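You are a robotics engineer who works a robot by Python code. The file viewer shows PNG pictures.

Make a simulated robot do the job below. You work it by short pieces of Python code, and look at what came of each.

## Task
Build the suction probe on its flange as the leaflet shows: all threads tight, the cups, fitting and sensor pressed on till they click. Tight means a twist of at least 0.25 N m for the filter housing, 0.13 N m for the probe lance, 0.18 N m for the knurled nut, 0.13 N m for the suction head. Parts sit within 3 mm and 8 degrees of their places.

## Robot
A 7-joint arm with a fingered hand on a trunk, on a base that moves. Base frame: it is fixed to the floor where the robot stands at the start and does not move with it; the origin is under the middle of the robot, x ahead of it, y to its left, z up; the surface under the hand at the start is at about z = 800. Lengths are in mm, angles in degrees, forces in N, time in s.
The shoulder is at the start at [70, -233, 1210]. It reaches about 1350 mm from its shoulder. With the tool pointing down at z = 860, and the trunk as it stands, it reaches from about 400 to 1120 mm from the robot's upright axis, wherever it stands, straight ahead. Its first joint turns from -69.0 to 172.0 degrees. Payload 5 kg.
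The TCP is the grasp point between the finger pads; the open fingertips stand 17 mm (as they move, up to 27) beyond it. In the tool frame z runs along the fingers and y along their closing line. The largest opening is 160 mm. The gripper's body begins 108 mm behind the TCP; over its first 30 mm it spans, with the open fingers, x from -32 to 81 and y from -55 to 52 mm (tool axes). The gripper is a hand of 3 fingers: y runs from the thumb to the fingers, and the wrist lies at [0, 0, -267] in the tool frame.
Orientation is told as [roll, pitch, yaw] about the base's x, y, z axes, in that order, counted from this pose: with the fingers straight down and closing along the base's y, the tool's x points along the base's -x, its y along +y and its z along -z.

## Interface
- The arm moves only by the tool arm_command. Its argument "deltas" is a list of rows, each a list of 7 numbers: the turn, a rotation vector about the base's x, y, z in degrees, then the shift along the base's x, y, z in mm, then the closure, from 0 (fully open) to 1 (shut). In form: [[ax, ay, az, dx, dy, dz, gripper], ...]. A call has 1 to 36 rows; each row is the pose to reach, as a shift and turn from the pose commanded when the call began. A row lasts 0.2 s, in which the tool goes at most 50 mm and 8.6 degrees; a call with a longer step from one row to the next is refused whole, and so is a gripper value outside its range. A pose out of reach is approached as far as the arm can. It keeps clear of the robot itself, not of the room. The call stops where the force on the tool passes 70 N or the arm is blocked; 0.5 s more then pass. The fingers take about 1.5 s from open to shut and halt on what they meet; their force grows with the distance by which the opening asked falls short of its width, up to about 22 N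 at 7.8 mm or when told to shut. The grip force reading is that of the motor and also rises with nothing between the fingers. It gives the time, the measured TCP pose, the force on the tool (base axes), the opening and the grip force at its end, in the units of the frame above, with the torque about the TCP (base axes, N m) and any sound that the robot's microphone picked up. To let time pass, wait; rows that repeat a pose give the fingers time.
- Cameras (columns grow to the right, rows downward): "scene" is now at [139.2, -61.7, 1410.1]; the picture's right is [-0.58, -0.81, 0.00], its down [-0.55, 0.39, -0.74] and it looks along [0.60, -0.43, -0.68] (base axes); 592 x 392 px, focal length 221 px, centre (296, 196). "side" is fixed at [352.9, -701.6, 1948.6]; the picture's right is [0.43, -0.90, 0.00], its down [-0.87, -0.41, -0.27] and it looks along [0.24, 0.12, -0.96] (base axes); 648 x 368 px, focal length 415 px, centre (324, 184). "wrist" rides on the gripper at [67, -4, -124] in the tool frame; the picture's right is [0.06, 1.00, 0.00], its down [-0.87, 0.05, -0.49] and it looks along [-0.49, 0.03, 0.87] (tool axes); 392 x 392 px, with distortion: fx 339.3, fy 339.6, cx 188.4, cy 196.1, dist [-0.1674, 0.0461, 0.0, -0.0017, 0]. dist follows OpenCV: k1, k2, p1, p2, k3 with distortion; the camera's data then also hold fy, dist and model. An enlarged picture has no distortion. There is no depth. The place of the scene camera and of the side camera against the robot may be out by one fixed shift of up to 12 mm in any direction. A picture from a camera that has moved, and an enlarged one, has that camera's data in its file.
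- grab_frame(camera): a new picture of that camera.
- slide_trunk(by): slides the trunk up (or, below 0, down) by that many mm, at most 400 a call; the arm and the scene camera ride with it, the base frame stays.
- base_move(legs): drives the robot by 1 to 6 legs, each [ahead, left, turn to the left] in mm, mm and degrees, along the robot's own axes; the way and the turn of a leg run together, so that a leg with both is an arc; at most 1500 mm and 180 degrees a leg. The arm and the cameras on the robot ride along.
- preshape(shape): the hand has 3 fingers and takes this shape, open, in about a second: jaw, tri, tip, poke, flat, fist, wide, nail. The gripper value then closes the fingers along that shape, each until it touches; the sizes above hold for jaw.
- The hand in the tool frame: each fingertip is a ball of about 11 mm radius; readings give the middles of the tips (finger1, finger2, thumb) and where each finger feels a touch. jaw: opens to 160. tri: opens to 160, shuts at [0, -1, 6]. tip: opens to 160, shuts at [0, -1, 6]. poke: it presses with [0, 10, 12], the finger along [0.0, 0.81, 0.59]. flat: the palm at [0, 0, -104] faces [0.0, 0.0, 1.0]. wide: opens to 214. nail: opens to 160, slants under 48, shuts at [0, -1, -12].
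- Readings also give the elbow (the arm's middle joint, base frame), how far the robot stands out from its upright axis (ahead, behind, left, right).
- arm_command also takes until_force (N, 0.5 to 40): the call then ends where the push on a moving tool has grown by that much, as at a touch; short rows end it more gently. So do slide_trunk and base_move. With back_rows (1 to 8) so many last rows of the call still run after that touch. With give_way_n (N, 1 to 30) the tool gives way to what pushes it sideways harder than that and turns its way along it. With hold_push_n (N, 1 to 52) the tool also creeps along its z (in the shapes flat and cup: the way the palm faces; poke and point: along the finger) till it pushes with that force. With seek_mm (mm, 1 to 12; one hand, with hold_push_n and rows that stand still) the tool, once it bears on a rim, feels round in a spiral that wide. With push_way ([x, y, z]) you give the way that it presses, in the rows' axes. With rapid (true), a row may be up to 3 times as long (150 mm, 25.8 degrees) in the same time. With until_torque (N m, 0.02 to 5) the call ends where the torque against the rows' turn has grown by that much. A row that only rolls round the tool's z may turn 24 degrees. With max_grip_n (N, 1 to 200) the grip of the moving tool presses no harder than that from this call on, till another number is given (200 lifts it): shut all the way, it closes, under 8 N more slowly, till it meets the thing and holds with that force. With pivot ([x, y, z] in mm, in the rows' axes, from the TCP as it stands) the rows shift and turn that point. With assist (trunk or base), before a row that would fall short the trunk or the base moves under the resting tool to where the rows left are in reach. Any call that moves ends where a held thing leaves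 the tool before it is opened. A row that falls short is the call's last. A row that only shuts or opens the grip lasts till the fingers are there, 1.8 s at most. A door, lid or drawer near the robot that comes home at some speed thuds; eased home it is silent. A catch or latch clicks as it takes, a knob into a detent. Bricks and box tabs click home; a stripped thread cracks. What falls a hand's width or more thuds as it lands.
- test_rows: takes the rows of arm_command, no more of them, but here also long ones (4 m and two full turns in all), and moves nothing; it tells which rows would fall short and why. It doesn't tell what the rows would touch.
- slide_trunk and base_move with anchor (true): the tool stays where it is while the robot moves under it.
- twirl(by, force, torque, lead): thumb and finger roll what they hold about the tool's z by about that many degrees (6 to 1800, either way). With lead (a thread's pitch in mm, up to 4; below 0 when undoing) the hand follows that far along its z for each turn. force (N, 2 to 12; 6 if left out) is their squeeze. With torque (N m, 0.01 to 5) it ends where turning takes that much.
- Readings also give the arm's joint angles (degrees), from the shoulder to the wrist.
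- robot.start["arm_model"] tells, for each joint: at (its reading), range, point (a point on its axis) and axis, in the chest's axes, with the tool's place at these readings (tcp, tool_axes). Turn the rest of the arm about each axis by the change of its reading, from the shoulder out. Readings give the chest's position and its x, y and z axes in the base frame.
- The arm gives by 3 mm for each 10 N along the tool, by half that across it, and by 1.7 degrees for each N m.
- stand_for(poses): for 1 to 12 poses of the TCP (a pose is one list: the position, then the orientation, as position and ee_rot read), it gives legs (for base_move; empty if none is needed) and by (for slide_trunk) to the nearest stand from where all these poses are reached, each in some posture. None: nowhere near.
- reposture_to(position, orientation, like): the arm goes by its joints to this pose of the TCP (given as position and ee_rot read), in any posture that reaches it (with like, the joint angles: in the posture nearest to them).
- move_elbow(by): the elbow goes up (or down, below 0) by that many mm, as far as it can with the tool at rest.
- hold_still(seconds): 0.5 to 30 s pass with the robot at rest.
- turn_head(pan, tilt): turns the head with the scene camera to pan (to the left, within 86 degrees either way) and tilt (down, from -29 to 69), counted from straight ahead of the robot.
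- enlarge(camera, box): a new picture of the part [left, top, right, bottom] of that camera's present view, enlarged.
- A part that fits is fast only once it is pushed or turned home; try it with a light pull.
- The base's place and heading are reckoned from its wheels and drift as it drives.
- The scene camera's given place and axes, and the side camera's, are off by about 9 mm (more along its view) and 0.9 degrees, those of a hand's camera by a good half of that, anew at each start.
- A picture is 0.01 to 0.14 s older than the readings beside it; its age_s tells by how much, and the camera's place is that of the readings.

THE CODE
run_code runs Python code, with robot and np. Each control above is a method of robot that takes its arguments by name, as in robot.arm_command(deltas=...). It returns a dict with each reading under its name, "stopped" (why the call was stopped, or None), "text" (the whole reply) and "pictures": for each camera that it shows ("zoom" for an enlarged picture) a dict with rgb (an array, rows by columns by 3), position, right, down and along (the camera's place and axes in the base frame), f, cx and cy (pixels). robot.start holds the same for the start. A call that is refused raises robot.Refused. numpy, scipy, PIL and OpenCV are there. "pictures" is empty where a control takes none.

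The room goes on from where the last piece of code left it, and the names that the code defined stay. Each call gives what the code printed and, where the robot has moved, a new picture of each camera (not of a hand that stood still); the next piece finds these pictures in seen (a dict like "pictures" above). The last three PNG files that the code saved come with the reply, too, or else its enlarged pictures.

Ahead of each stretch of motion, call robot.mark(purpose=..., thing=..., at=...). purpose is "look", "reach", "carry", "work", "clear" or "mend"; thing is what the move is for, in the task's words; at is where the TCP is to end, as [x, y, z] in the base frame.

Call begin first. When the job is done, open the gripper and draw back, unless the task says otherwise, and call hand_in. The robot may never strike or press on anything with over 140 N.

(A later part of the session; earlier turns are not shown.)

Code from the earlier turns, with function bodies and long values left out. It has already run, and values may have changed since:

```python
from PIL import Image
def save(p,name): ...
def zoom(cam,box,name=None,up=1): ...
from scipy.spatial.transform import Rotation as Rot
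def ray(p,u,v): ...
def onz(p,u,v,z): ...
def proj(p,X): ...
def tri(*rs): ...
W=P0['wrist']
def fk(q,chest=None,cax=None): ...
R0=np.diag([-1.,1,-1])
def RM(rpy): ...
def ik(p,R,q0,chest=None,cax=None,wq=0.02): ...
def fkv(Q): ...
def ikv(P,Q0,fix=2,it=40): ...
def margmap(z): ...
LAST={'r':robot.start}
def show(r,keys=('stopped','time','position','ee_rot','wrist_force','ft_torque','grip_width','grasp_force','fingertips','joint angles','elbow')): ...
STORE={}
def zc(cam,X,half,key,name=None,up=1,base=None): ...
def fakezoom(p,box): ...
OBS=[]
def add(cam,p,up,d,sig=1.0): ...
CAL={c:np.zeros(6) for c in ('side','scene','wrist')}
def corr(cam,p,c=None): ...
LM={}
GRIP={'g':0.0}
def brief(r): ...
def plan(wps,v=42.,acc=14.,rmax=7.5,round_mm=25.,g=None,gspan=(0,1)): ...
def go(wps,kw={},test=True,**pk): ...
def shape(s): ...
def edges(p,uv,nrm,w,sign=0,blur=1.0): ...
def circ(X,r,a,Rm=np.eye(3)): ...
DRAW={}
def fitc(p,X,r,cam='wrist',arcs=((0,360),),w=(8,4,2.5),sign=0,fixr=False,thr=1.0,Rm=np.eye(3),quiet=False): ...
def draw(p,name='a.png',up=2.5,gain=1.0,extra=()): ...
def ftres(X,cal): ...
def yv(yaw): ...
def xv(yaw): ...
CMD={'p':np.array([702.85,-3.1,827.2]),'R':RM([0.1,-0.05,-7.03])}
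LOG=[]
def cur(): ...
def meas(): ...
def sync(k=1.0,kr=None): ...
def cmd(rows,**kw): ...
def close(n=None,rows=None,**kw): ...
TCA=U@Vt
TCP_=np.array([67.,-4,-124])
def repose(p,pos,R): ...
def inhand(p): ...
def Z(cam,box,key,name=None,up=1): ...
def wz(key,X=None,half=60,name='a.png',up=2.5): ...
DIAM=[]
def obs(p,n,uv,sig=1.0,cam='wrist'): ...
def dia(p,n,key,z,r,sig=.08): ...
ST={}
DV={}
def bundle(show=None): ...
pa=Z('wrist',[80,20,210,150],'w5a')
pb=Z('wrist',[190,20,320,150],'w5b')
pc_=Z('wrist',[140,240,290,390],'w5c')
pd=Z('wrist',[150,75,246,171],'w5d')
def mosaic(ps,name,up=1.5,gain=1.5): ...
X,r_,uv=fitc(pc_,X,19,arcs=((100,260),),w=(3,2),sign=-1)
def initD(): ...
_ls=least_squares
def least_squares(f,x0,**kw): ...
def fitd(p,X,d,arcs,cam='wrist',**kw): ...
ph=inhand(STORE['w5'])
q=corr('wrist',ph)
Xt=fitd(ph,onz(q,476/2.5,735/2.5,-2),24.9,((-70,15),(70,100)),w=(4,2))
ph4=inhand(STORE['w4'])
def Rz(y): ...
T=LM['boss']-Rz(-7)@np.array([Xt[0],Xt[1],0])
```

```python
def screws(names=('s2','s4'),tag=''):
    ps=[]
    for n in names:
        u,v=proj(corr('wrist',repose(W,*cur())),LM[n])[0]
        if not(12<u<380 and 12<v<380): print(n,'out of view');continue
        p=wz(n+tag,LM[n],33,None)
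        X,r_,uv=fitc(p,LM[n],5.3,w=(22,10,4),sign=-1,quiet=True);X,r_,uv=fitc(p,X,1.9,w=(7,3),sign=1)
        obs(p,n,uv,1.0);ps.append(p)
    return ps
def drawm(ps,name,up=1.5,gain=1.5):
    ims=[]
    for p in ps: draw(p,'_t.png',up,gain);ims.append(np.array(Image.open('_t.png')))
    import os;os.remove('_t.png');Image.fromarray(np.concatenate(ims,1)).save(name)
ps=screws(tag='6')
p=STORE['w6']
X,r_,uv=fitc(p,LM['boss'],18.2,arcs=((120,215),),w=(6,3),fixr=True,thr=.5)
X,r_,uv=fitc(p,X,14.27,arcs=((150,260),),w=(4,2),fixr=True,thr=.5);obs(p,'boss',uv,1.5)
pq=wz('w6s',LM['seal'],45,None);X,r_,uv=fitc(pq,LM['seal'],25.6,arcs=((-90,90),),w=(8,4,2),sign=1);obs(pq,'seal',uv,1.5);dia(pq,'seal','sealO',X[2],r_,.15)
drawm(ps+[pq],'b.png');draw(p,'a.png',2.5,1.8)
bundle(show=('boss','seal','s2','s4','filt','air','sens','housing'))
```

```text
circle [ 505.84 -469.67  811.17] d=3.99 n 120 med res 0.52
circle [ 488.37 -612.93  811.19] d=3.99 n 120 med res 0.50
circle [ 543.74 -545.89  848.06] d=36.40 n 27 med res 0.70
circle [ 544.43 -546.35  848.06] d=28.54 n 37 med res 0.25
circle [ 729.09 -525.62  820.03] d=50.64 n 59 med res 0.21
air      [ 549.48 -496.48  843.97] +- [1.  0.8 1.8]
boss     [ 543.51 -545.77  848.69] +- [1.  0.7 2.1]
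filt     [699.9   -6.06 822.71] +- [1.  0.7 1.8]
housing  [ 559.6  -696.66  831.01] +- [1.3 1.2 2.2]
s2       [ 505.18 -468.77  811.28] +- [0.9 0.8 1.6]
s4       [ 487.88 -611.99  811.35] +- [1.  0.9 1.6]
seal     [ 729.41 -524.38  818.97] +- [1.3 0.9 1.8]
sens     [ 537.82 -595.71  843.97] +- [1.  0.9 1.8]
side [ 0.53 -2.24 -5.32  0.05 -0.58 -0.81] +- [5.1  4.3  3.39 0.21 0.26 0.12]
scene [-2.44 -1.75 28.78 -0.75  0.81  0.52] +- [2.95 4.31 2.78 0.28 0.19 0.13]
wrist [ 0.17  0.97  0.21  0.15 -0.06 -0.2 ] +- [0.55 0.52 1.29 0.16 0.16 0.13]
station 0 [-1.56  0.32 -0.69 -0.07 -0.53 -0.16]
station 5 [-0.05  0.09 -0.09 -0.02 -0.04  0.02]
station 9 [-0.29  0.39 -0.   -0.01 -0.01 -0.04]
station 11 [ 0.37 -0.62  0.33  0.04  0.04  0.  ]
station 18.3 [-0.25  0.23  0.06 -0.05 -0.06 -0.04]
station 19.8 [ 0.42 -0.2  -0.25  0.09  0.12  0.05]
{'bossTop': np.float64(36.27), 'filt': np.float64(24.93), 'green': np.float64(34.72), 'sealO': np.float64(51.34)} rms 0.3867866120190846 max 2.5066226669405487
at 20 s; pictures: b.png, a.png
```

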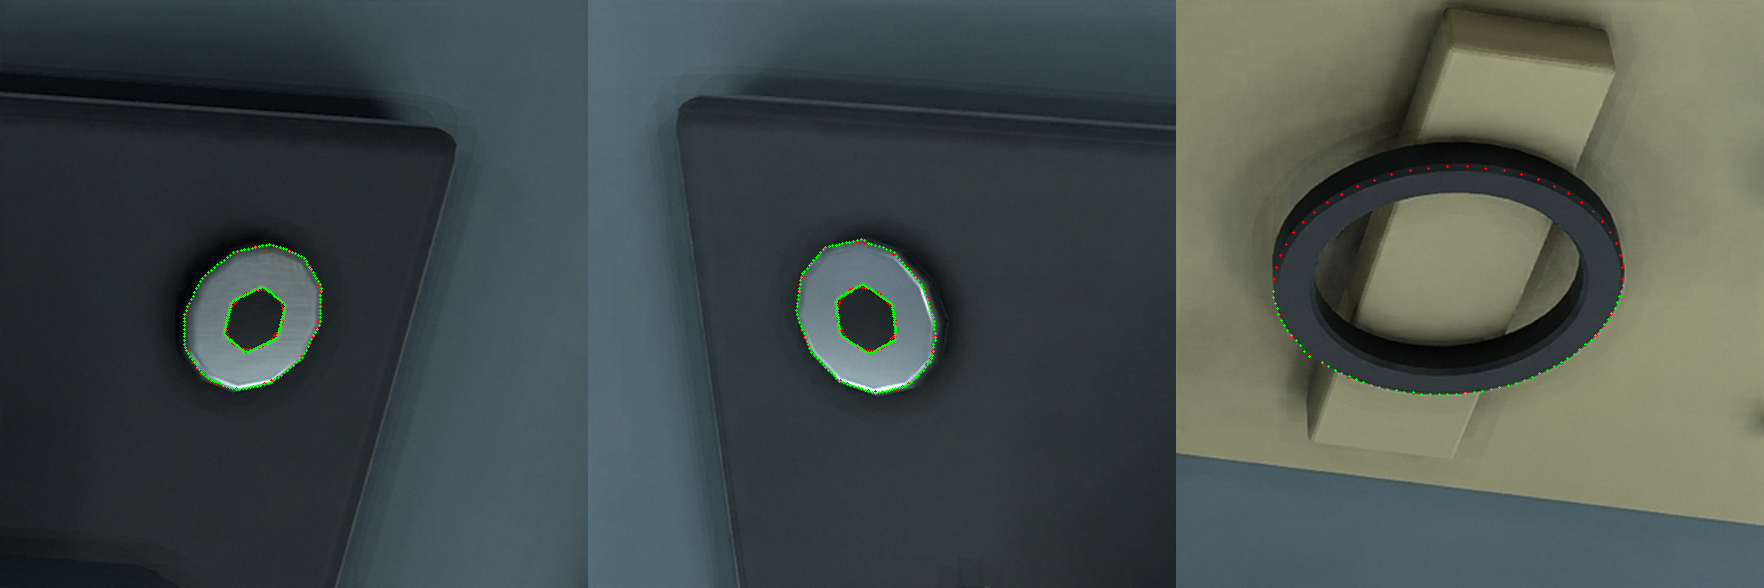

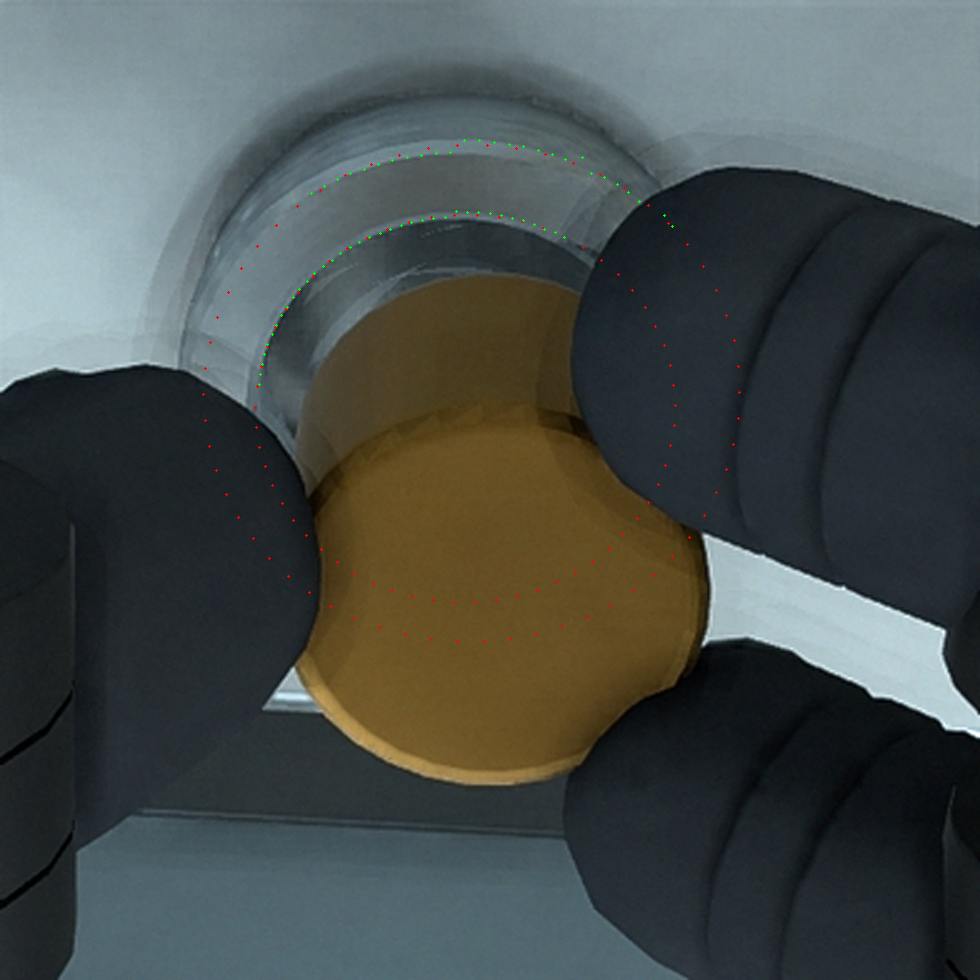

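```python
OBS[:]=[o for o in OBS if not(o[1] is STORE['w6'])]
bundle(show=('boss','s2','s4'))
def axes(q): return np.array([q['right'],q['down'],q['along']]).T
def app(X,st=None):
    p=repose(W,*cur());st=round(LAST['r']['time'],1) if st is None else st
    a=corr('wrist',p,CAL['wrist']+ST[st]);b=corr('wrist',p)
    return b['position']+axes(b)@axes(a).T@(np.array(X)-a['position'])
def toH(X):
    p,R=cur();return R0@R.T@(np.array(X)-p)
def fromH(h):
    p,R=cur();return p+R@R0@np.array(h)
B=app(LM['boss']);print('boss apparent',B,'in hand',toH(B))
p=STORE['w6'];ph=inhand(p)
Xt=fitd(ph,Xt,24.93,((-70,15),(70,100)),w=(4,2));DRAW.clear()
q=corr('wrist',p);a=np.radians(np.arange(0,360,4.))
draw(p,'a.png',2.5,1.8,extra=[proj(q,circ(B,18.13,a)),proj(q,circ(B,14.2,a))])
```

```text
boss     [ 543.62 -545.97  848.03] +- [1.1 0.7 2.2]
s2       [ 505.18 -468.79  811.28] +- [0.9 0.8 1.6]
s4       [ 487.89 -612.05  811.32] +- [1.  0.9 1.6]
side [ 1.03 -2.1  -5.23  0.05 -0.6  -0.81] +- [5.11 4.31 3.39 0.21 0.26 0.12]
scene [-2.24 -1.44 28.8  -0.73  0.8   0.53] +- [2.96 4.36 2.78 0.28 0.19 0.13]
wrist [ 0.23  0.99  0.2   0.15 -0.09 -0.21] +- [0.56 0.52 1.29 0.16 0.17 0.13]
station 0 [-1.54  0.32 -0.68 -0.07 -0.52 -0.16]
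station 5 [-0.03  0.09 -0.09 -0.02 -0.03  0.03]
station 9 [-0.29  0.39  0.01 -0.01 -0.01 -0.04]
station 11 [ 0.34 -0.63  0.34  0.04  0.03  0.  ]
station 18.3 [-0.44  0.17  0.07 -0.06 -0.03 -0.03]
station 19.8 [ 0.62 -0.13 -0.29  0.1   0.08  0.02]
{'bossTop': np.float64(36.38), 'filt': np.float64(24.94), 'green': np.float64(34.73), 'sealO': np.float64(51.33)} rms 0.3759307296232481 max 2.3605417013013152
boss apparent [ 544.1  -546.85  847.96] in hand [  1.21   2.32 -33.94]
circle d=24.93 (24.97 at z=-4.5) -> [ 0.21  4.11 -4.26]
at 20 s; pictures: a.png
```

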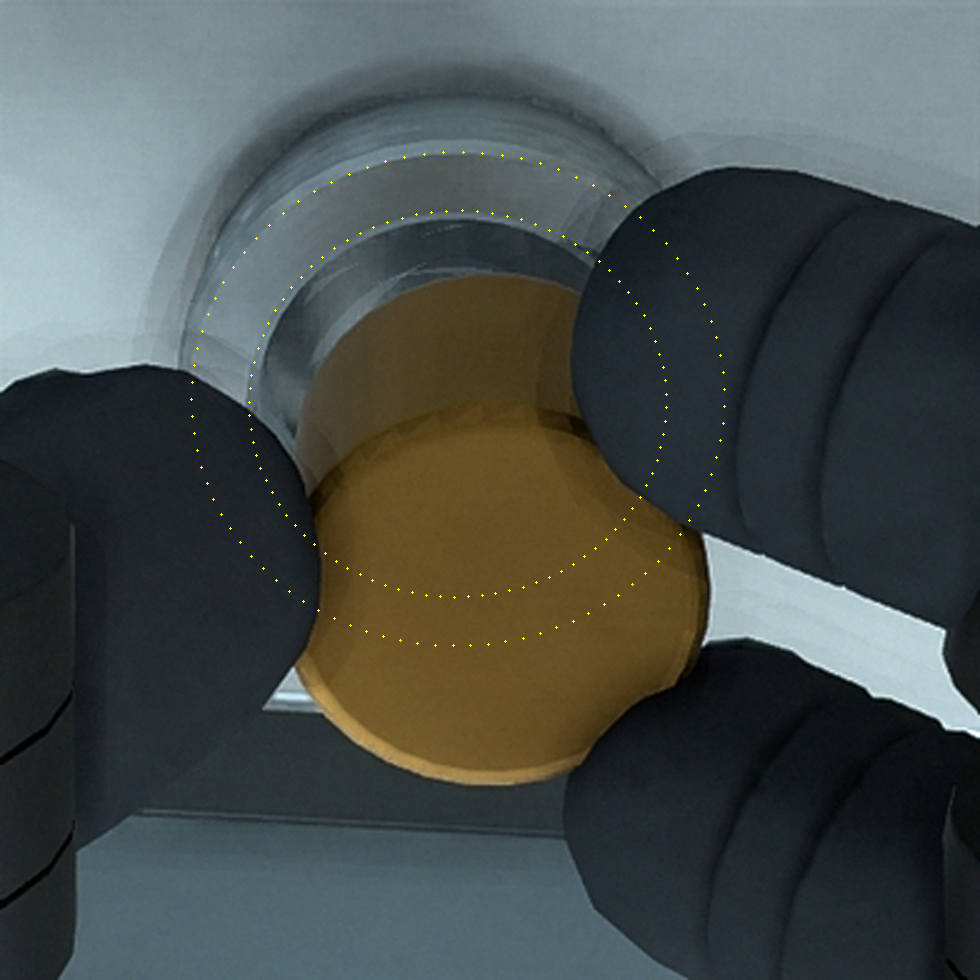

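```python
def cmd(rows,**kw):
    rows=np.array(rows,float)
    r=robot.arm_command(deltas=np.round(rows,4).tolist(),**kw);GRIP['g']=float(rows[-1,6]);brief(r)
    CMD['p']=CMD['p']+rows[-1,3:6];CMD['R']=Rot.from_rotvec(np.radians(rows[-1,:3])).as_matrix()@CMD['R']
    p,R=meas();e=p-CMD['p'];er=np.degrees(Rot.from_matrix(R@CMD['R'].T).as_rotvec())
    LOG.append((p,e,er));print('   meas-cmd',e,er,'stopped:',r['stopped'])
    if r['stopped'] or any(k in kw for k in('hold_push_n','give_way_n')) or np.abs(e).max()>4:
        if np.abs(e[:2]).max()<2.5 and 'seek_mm' not in kw and 'give_way_n' not in kw: CMD['p'][2]=p[2]
        else: sync(1.0,0)
        if np.abs(er).max()>0.7: sync(0,1.0)
    return r
def down(dxy,dz,step=2.,f=3,lead=2,g=None,**kw):
    """shift sideways by dxy in the first rows, go down by dz until a touch"""
    n=int(np.ceil(abs(dz)/step));g=GRIP['g'] if g is None else g
    rows=[[0,0,0,dxy[0]*min(1,(i+1)/lead),dxy[1]*min(1,(i+1)/lead),-dz*(i+1)/n,g] for i in range(n)]
    if f: kw['until_force']=f
    return cmd(rows,**kw)
d=fromH(toH(B)-Xt)-cur()[0];print(d)
r=down(d,21,1.5,3)
p=wz('w7',cur()[0]+[0,0,-10],65)
zc('scene',[543,-548,860],25,'sc7','b.png',2)
```

```text
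[  0.77  -1.9  -29.68]
time: 21.5 | position: [543.8, -549.2, 875.2] | ee_rot: [-0.1, 0.2, -7.0] | wrist_force: [-0.5, 1.1, 2.5] | ft_torque: [0.01, 0.0, 0.0] | grip_width: 16.2 | grasp_force: 8.3 | fingertips: [[15.1, 18.3, 4.0], [-15.2, 20.1, 6.2], [-0.5, -16.7, 5.5]] | touch: [[8.1, 13.4, 6.4], [-10.2, 14.9, 6.4], [-0.2, -8.1, 5.8]] | joint angles: [95.4, 47.9, -121.8, 123.8, -64.7, -12.0, 69.0] | elbow: [376.1, -893.1, 1423.4] | joints allow a turn about the tool's z of: [100.0, -240.0] | stopped in row 6: the force on the tool changed by as much as was asked; the commanded pose now lies on the row's line, as far along as the tool got
   meas-cmd [ 0.42  1.7  14.3 ] [-0.07  0.2   0.  ] stopped: stopped in row 6: the force on the tool changed by as much as was asked; the commanded pose now lies on the row's line, as far along as the tool got
at 21 s; pictures: scene, wrist, side, a.png, b.png
```

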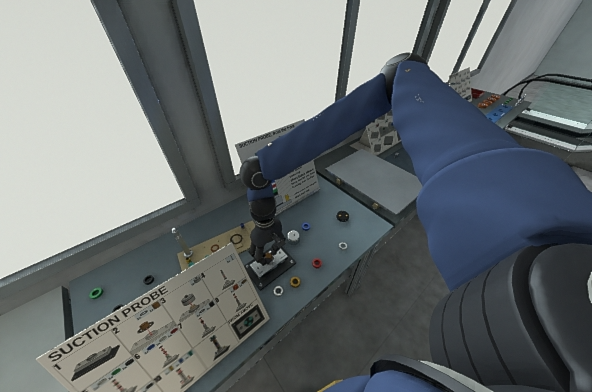

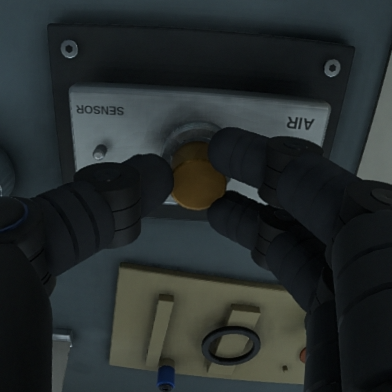

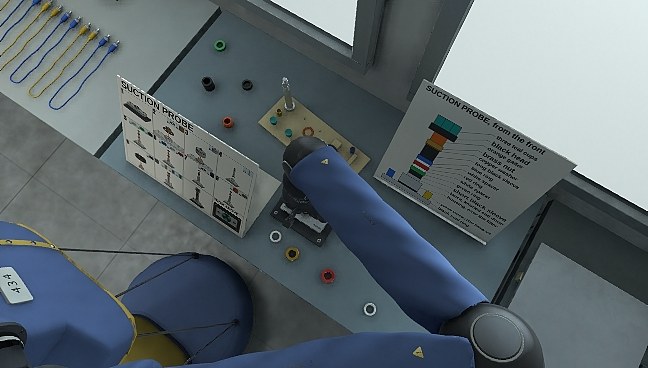

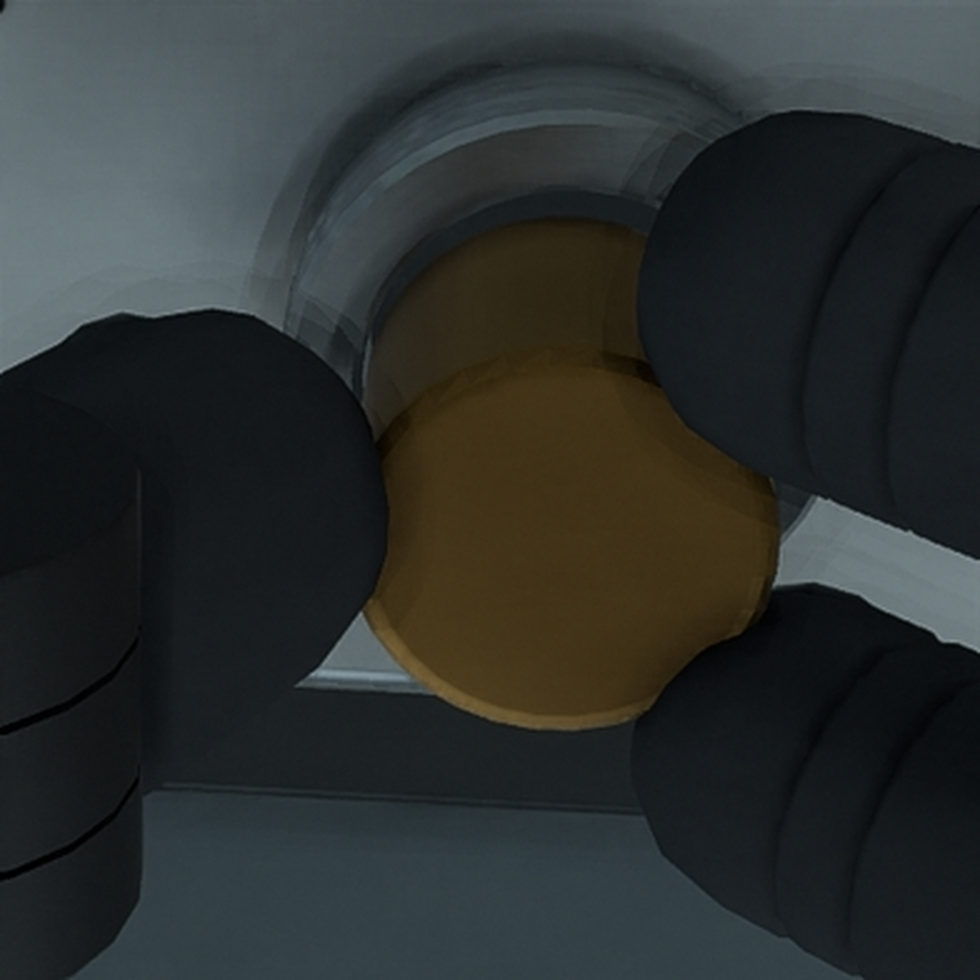

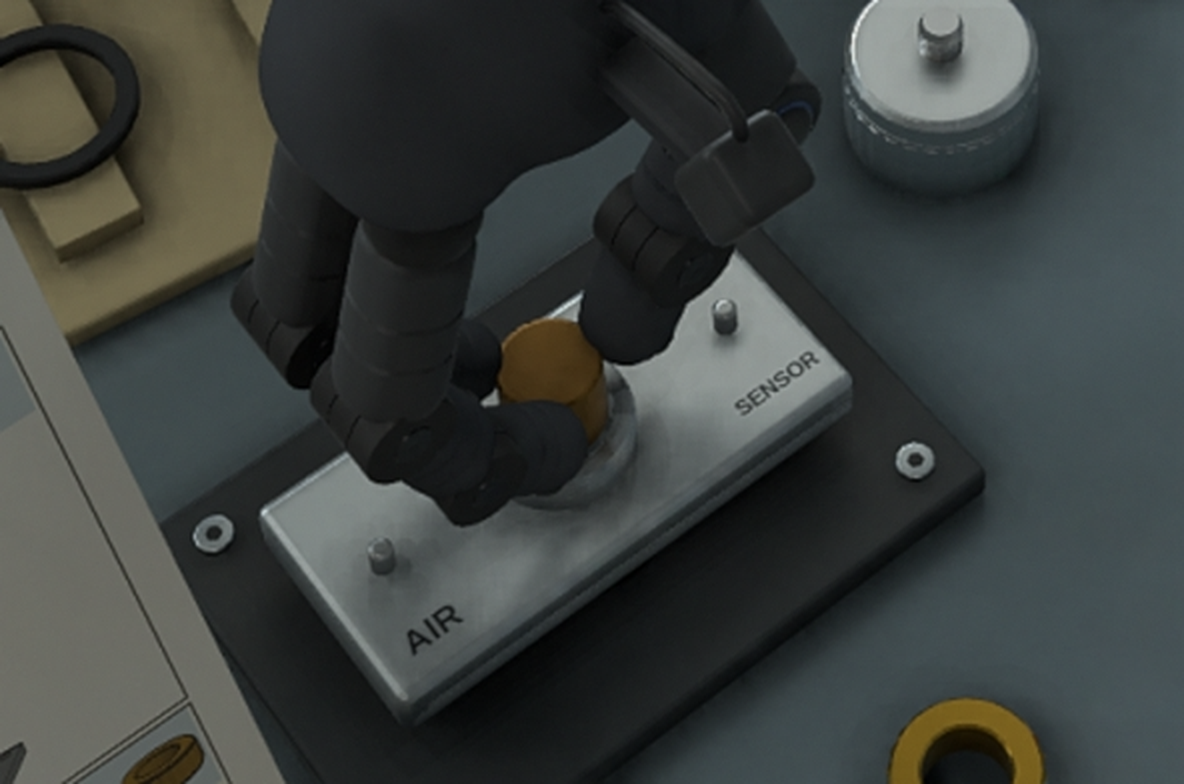

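```python
ps=screws(tag='7')
p=STORE['w7']
bundle(show=('boss','s2','s4'))
B=app(LM['boss']);hb=toH(B);print('boss apparent',B,'in hand',hb)
ph=inhand(p)
Xt=fitd(ph,Xt,24.93,((-70,15),(70,100)),w=(4,2))
for zz in (hb[2],hb[2]+2):
    Xb,_,_=fitc(ph,[Xt[0]+.7,Xt[1],zz],12.45,arcs=((160,255),),w=(4,2),fixr=True,thr=.5)
fitc(ph,hb,13.5,arcs=((160,255),),w=(3,2),thr=.5,sign=1)
q=corr('wrist',ph);a=np.radians(np.arange(0,360,4.))
draw(ph,'a.png',3,2.2,extra=[proj(q,circ(hb,18.13,a)),proj(q,circ(hb,14.2,a))])
```

```text
circle [ 506.54 -469.24  811.28] d=3.96 n 120 med res 0.51
circle [ 489.27 -611.49  811.32] d=3.96 n 120 med res 0.50
boss     [ 544.08 -545.96  847.77] +- [1.  0.6 2.2]
s2       [ 505.66 -468.8   810.89] +- [0.8 0.7 1.6]
s4       [ 488.43 -612.05  810.93] +- [0.9 0.8 1.6]
side [ 1.05 -2.11 -4.92  0.07 -0.6  -0.84] +- [5.1  4.3  3.3  0.21 0.26 0.12]
scene [-2.17 -1.03 29.1  -0.7   0.77  0.52] +- [2.94 4.35 2.75 0.28 0.19 0.13]
wrist [ 0.17  0.96  0.2   0.14 -0.06 -0.24] +- [0.56 0.51 1.29 0.16 0.17 0.13]
station 5 [-0.02  0.09 -0.07 -0.02 -0.03  0.03]
station 9 [-0.27  0.39  0.03 -0.   -0.01 -0.04]
station 11 [ 0.37 -0.63  0.36  0.04  0.04  0.  ]
station 18.3 [-0.41  0.28  0.47 -0.1  -0.04 -0.02]
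station 19.8 [ 0.66 -0.03  0.21  0.05  0.07  0.03]
station 21.5 [-0.1  -0.22 -1.12  0.08  0.   -0.02]
{'bossTop': np.float64(36.37), 'filt': np.float64(24.94), 'green': np.float64(34.74), 'sealO': np.float64(51.28)} rms 0.39014848289615345 max 2.582040183090205
boss apparent [ 545.04 -545.92  846.99] in hand [  1.04   5.15 -28.2 ]
circle d=24.93 (24.99 at z=-4.3) -> [ 0.05  4.27 -3.95]
circle [  1.46   4.52 -28.2 ] d=24.90 n 32 med res 0.09
circle [  0.77   4.53 -26.2 ] d=24.90 n 32 med res 0.23
circle [  1.21   5.19 -28.2 ] d=27.76 n 32 med res 0.55
at 21 s; pictures: a.png
```

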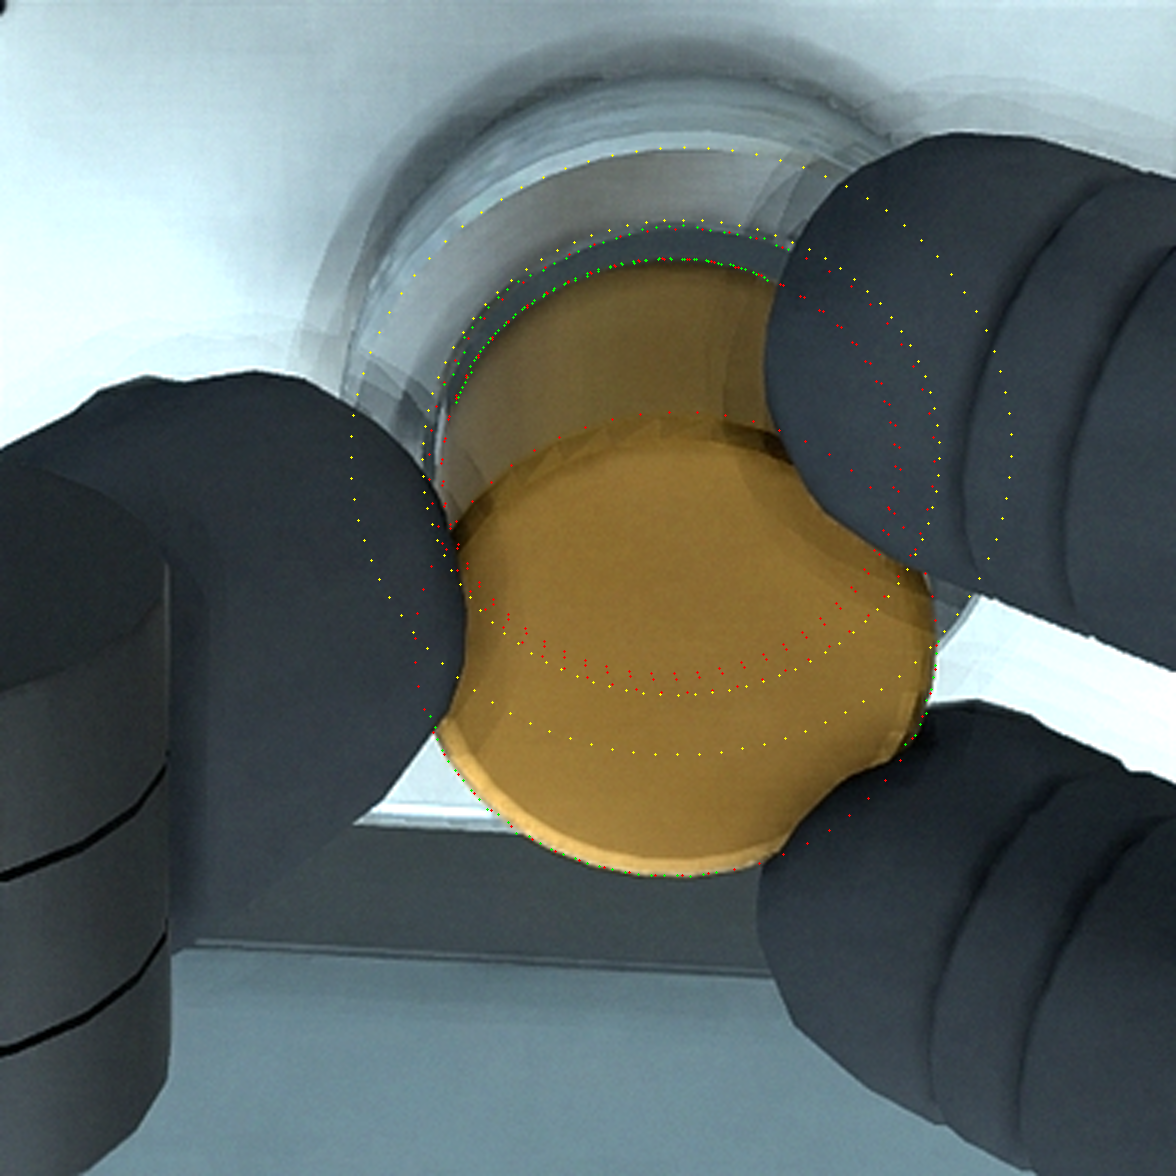

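```python
d=fromH([-0.35,0.65,0])-cur()[0];g=GRIP['g']
rows=[[0,0,0,d[0],d[1],0.8,g],[0,0,0,d[0],d[1],0.3,g]]+[[0,0,0,d[0],d[1],-z,g] for z in np.arange(1,14,1.3)]
r=cmd(rows,until_force=3)
p=wz('w8',cur()[0]+[0,0,-10],65)
```

```text
time: 22.8 | position: [543.0, -549.7, 876.1] | ee_rot: [-0.1, 0.2, -7.0] | wrist_force: [-0.3, 1.3, 1.1] | ft_torque: [0.0, 0.01, 0.0] | grip_width: 16.3 | grasp_force: 7.8 | fingertips: [[15.1, 18.3, 4.0], [-15.2, 20.1, 6.2], [0.1, -16.9, 4.0]] | touch: [[9.1, 12.6, 6.1], [-10.3, 15.1, 6.1], [-1.3, -7.2, 4.4]] | joint angles: [95.5, 48.0, -121.7, 123.8, -64.8, -11.9, 69.0] | elbow: [377.8, -892.6, 1423.3] | joints allow a turn about the tool's z of: [100.0, -240.0] | stopped in row 4: the force on the tool changed by as much as was asked; the commanded pose now lies on the row's line, as far along as the tool got
   meas-cmd [-0.12  0.51 13.6 ] [-0.07  0.2   0.  ] stopped: stopped in row 4: the force on the tool changed by as much as was asked; the commanded pose now lies on the row's line, as far along as the tool got
at 23 s; pictures: scene, wrist, side, a.png
```

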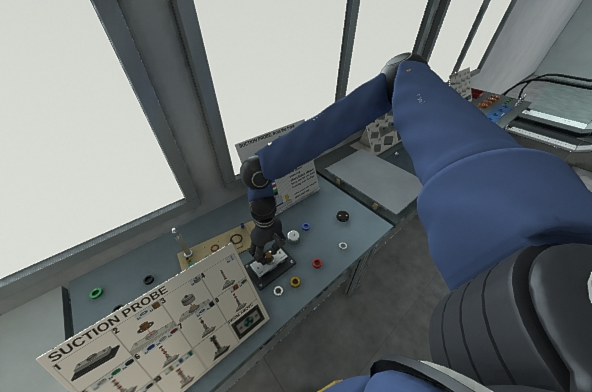

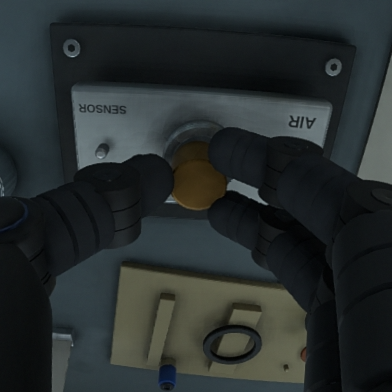

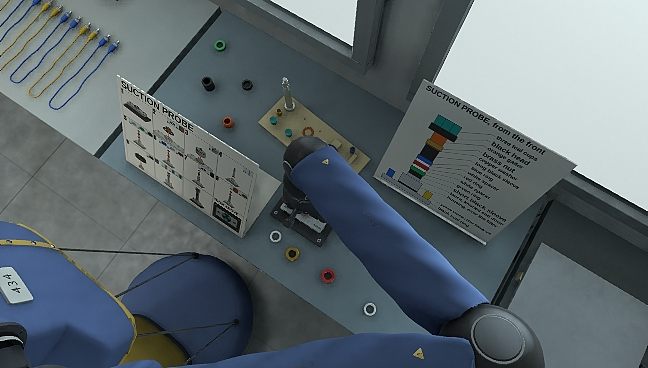

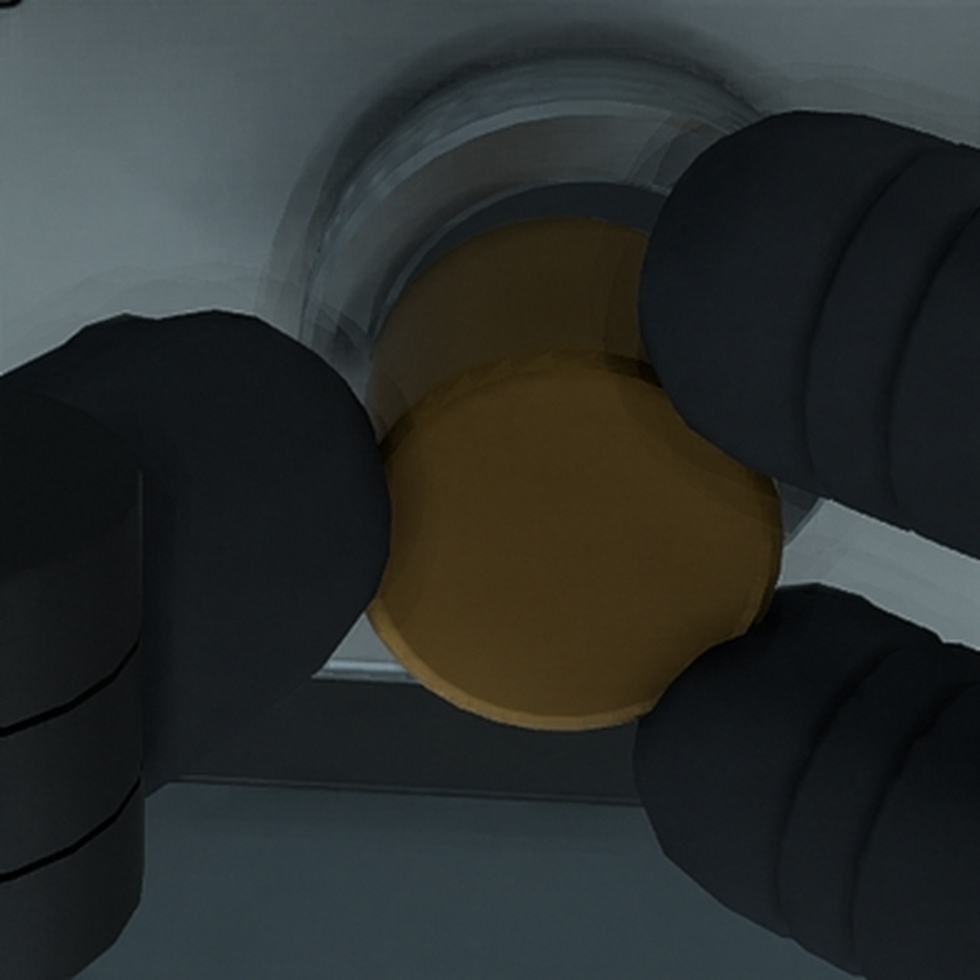

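```python
ps=screws(tag='8')
p=STORE['w8']
bundle(show=('boss','s2','s4'))
B=app(LM['boss']);hb=toH(B);print('boss apparent',B,'in hand',hb)
ph=inhand(p)
Xt=fitd(ph,Xt,24.93,((-70,15),(70,100)),w=(4,2))
Xb,_,_=fitc(ph,[Xt[0]+.7,Xt[1],hb[2]],12.45,arcs=((160,235),),w=(4,2),fixr=True,thr=.5)
q=corr('wrist',ph);a=np.radians(np.arange(0,360,4.))
draw(ph,'a.png',3,2.2,extra=[proj(q,circ(hb,18.13,a)),proj(q,circ(hb,14.2,a))])
for k in ('w5a','w6','w7','w8'):
    p=STORE[k];raw=p['raw'];A=np.array(raw[1:]).T;Rr=A@TCA.T
    print(k,'cmd',p['pose'][0],'reading',p['_state']['position'],'cam-implied',raw[0]-Rr@TCP_,'vision',p['pose'][0]+axes(p)@ST[p['st']][:3])
```

```text
circle [ 506.02 -467.3   810.89] d=3.97 n 120 med res 0.52
circle [ 488.85 -609.92  810.93] d=3.97 n 120 med res 0.52
boss     [ 544.16 -545.55  847.71] +- [1.  0.6 2.2]
s2       [ 505.77 -468.38  810.84] +- [0.8 0.7 1.5]
s4       [ 488.54 -611.51  810.88] +- [0.8 0.8 1.6]
side [ 1.01 -2.21 -4.01  0.07 -0.61 -0.83] +- [5.09 4.3  3.26 0.21 0.26 0.11]
scene [-2.49 -0.74 29.53 -0.71  0.77  0.53] +- [2.93 4.35 2.74 0.28 0.19 0.13]
wrist [ 0.13  0.96  0.19  0.14 -0.05 -0.22] +- [0.55 0.51 1.29 0.16 0.16 0.13]
station 9 [-0.25  0.4   0.04 -0.   -0.   -0.04]
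station 11 [ 0.42 -0.61  0.34  0.04  0.04  0.  ]
station 18.3 [-0.17  0.25  0.67 -0.11 -0.   -0.  ]
station 19.8 [ 0.97 -0.07  0.43  0.04  0.11  0.05]
station 21.5 [ 0.19 -0.25 -0.88  0.07  0.04 -0.  ]
station 22.8 [-0.93  0.12 -0.62  0.02 -0.11 -0.05]
{'bossTop': np.float64(36.35), 'filt': np.float64(24.93), 'green': np.float64(34.73), 'sealO': np.float64(51.24)} rms 0.4028401776963659 max 2.6839326586431866
boss apparent [ 544.48 -544.3   847.14] in hand [  0.64   6.04 -28.96]
circle d=24.93 (24.98 at z=-3.9) -> [-0.09  4.4  -3.68]
circle [ -0.44   5.65 -28.96] d=24.90 n 23 med res 0.07
w5a cmd [ 543.11 -551.88  934.93] reading [544.1, -550.8, 934.3] cam-implied [ 543.86 -552.08  935.17] vision [ 543.65 -552.08  934.47]
w6 cmd [ 542.62 -549.    881.9 ] reading [543.6, -547.3, 881.0] cam-implied [ 542.22 -547.16  882.11] vision [ 542.83 -548.05  881.49]
w7 cmd [ 543.38 -550.9   875.2 ] reading [543.8, -549.2, 875.2] cam-implied [ 543.62 -549.92  876.05] vision [ 542.75 -550.67  875.85]
w8 cmd [ 543.12 -550.21  876.1 ] reading [543.0, -549.7, 876.1] cam-implied [ 542.29 -552.52  876.79] vision [ 542.86 -551.13  876.7 ]
at 23 s; pictures: a.png
```

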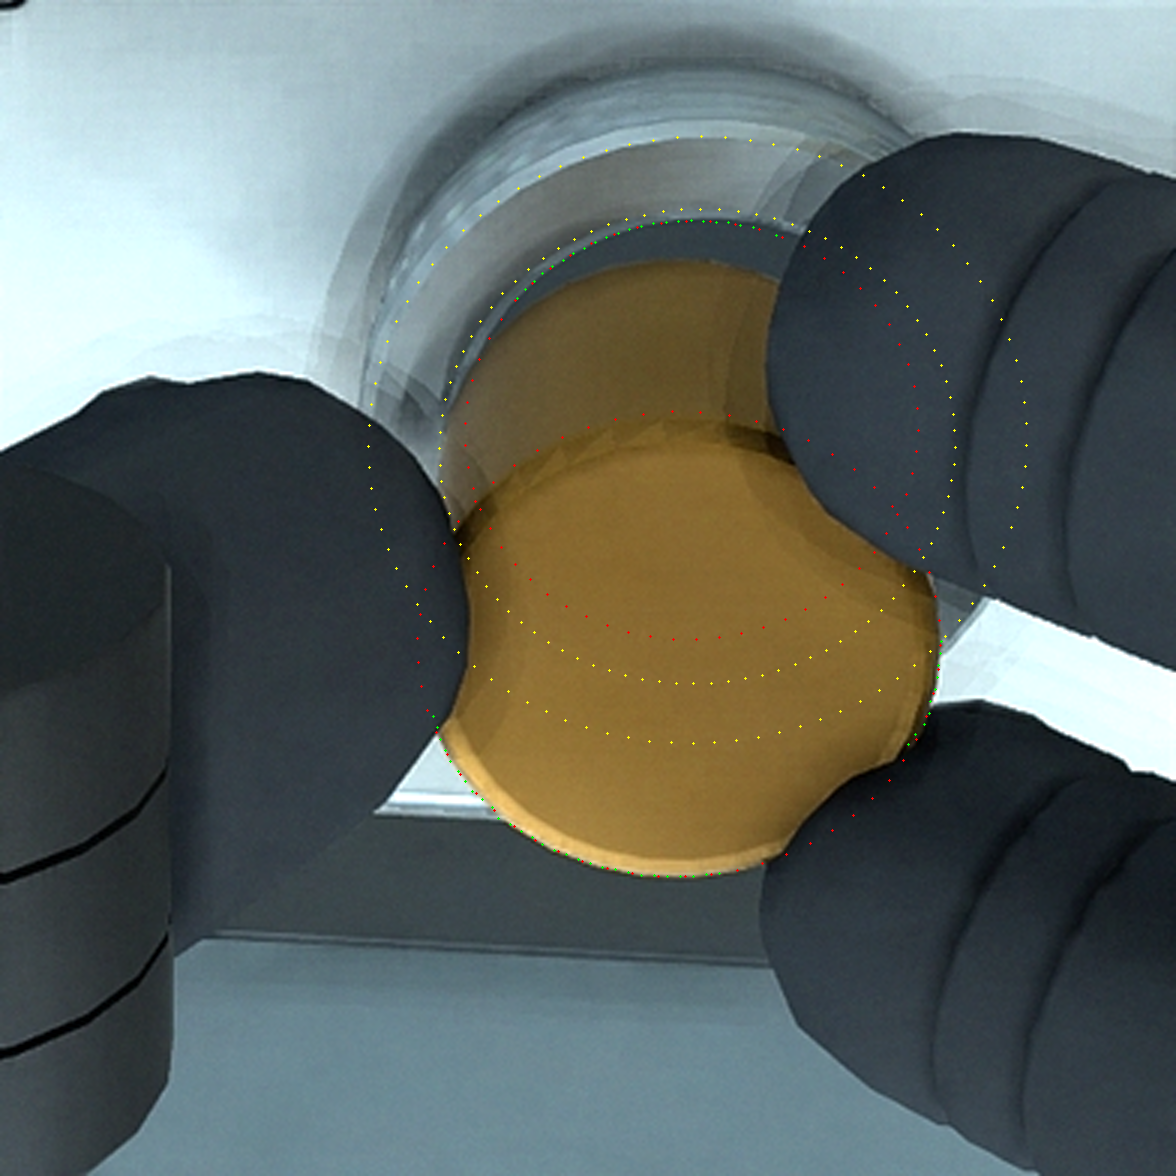

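```python
d=fromH([-0.7,1.6,0])-cur()[0];g=GRIP['g']
rows=[[0,0,0,d[0]*k,d[1]*k,0,g] for k in (.35,.7,1,1,1,1,1,1)]
r=cmd(rows,hold_push_n=2)
p=wz('w9',cur()[0]+[0,0,-10],65)
zc('scene',[543,-548,860],25,'sc9','b.png',2)
```

```text
time: 24.6 | position: [543.9, -549.0, 873.6] | ee_rot: [-0.1, 0.2, -7.0] | wrist_force: [-0.7, 0.5, 0.2] | mean force: [-0.54, 0.47, -0.44] | ft_torque: [0.0, 0.04, 0.01] | grip_width: 16.1 | grasp_force: 8.0 | fingertips: [[15.1, 18.3, 4.0], [-15.1, 20.1, 6.4], [0.1, -17.2, 4.6]] | touch: [[7.7, 12.5, 6.5], [-9.6, 13.8, 5.7], [-1.2, -7.9, 6.1]] | joint angles: [95.1, 47.8, -121.7, 123.6, -64.7, -12.2, 69.0] | elbow: [380.8, -892.0, 1424.4] | joints allow a turn about the tool's z of: [100.0, -240.0]
   meas-cmd [ 1.28 -0.46 -2.5 ] [-0.07  0.2   0.  ] stopped: None
at 25 s; pictures: scene, wrist, side, a.png, b.png
```

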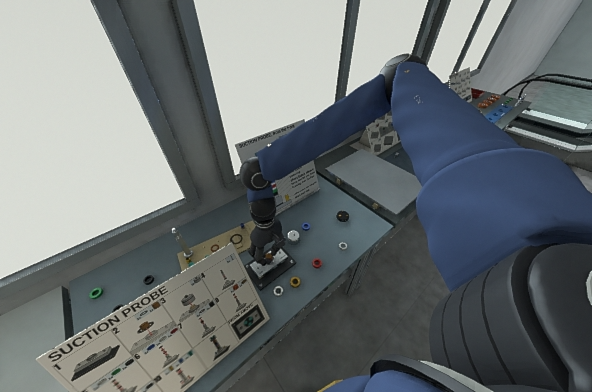

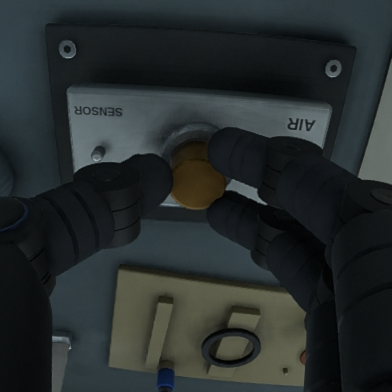

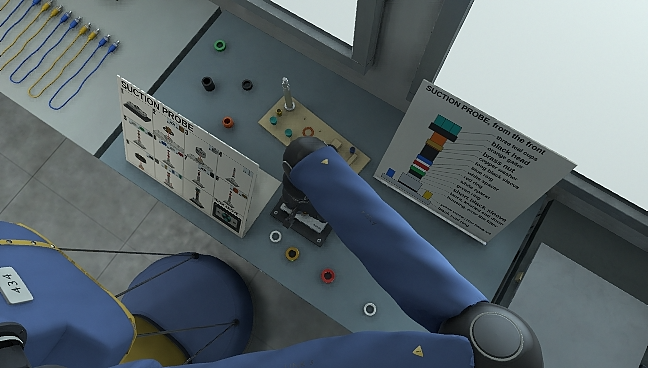

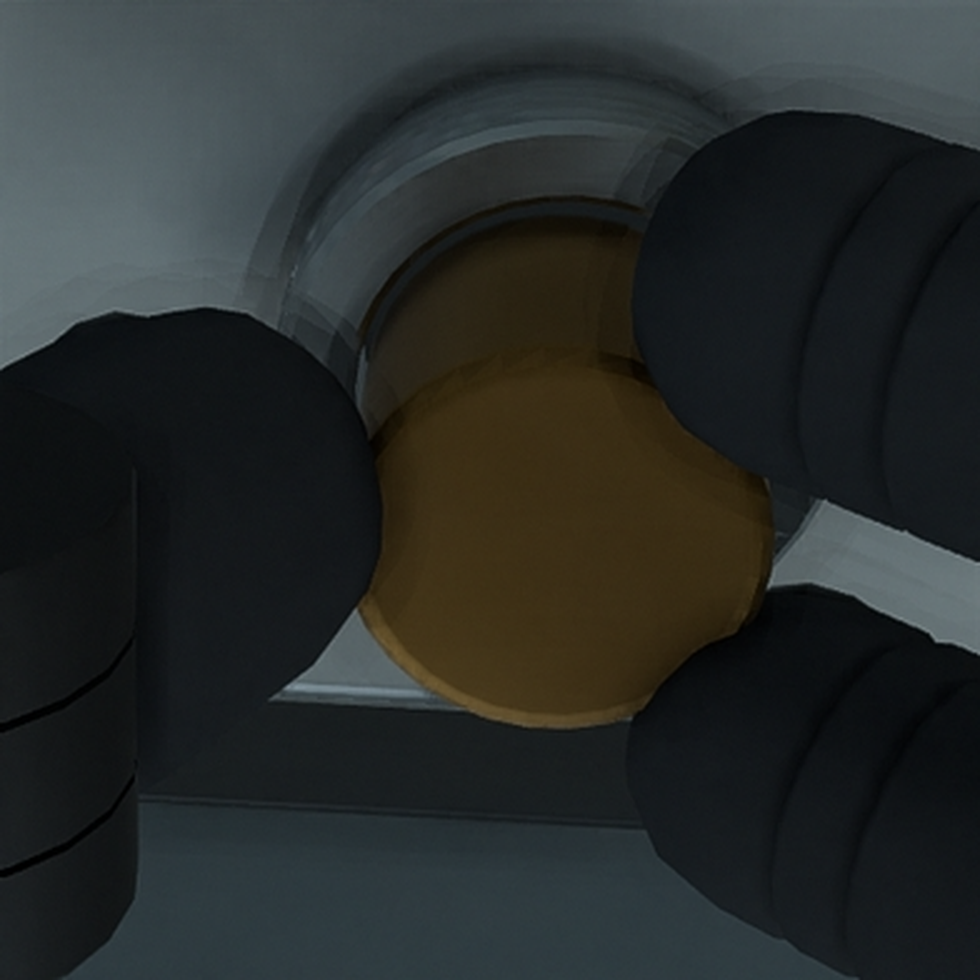

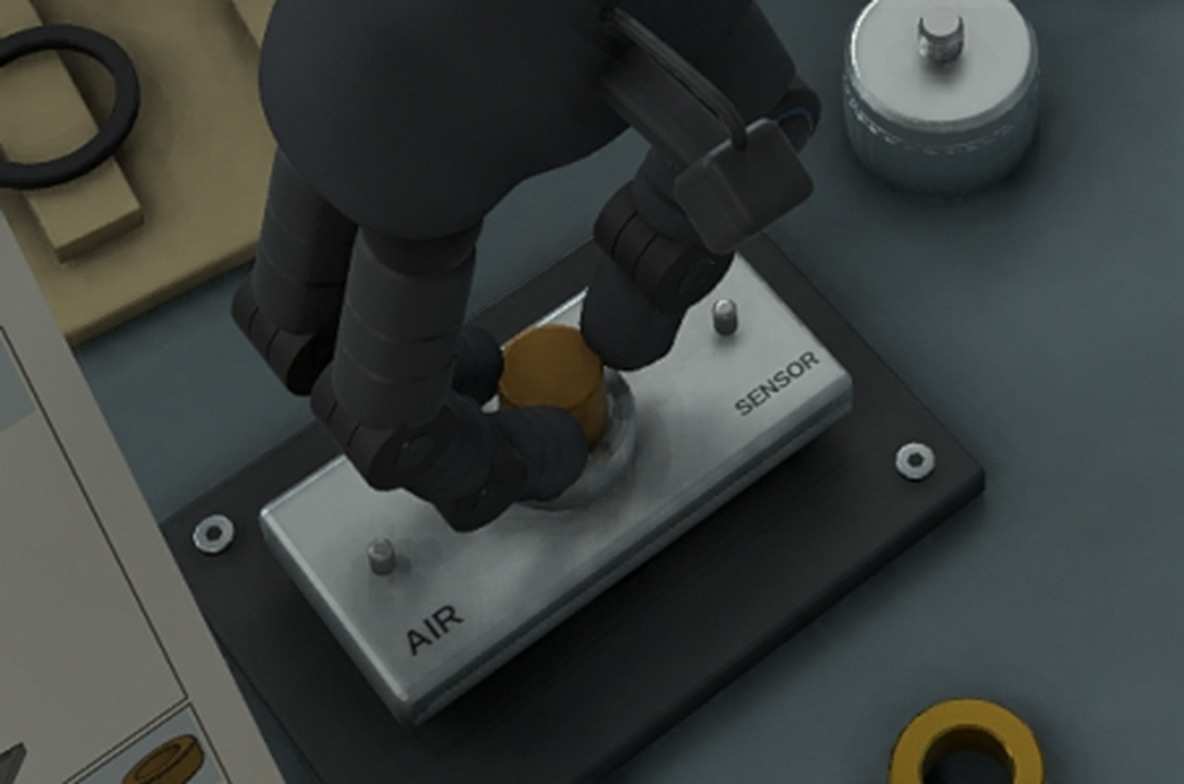

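```python
r=down([0,0],13,2,3)
p=wz('w10',cur()[0]+[0,0,-10],65)
```

```text
time: 26.0 | position: [542.4, -549.5, 868.6] | ee_rot: [-0.1, 0.2, -7.0] | wrist_force: [0.0, -0.4, -0.9] | ft_torque: [-0.02, 0.02, -0.01] | grip_width: 16.3 | grasp_force: 8.4 | fingertips: [[15.1, 18.3, 4.0], [-15.1, 20.1, 6.4], [0.1, -17.2, 4.9]] | touch: [[7.5, 12.1, 6.3], [-10.2, 13.7, 5.7], [-0.7, -8.0, 6.2]] | joint angles: [94.6, 47.7, -121.7, 123.4, -64.5, -12.6, 68.8] | elbow: [377.6, -889.7, 1416.7] | joints allow a turn about the tool's z of: [100.0, -240.0] | stopped in row 4: the force on the tool changed by as much as was asked; the commanded pose now lies on the row's line, as far along as the tool got
   meas-cmd [-0.22 -0.96  8.  ] [-0.07  0.2   0.  ] stopped: stopped in row 4: the force on the tool changed by as much as was asked; the commanded pose now lies on the row's line, as far along as the tool got
at 26 s; pictures: scene, wrist, side, a.png
```

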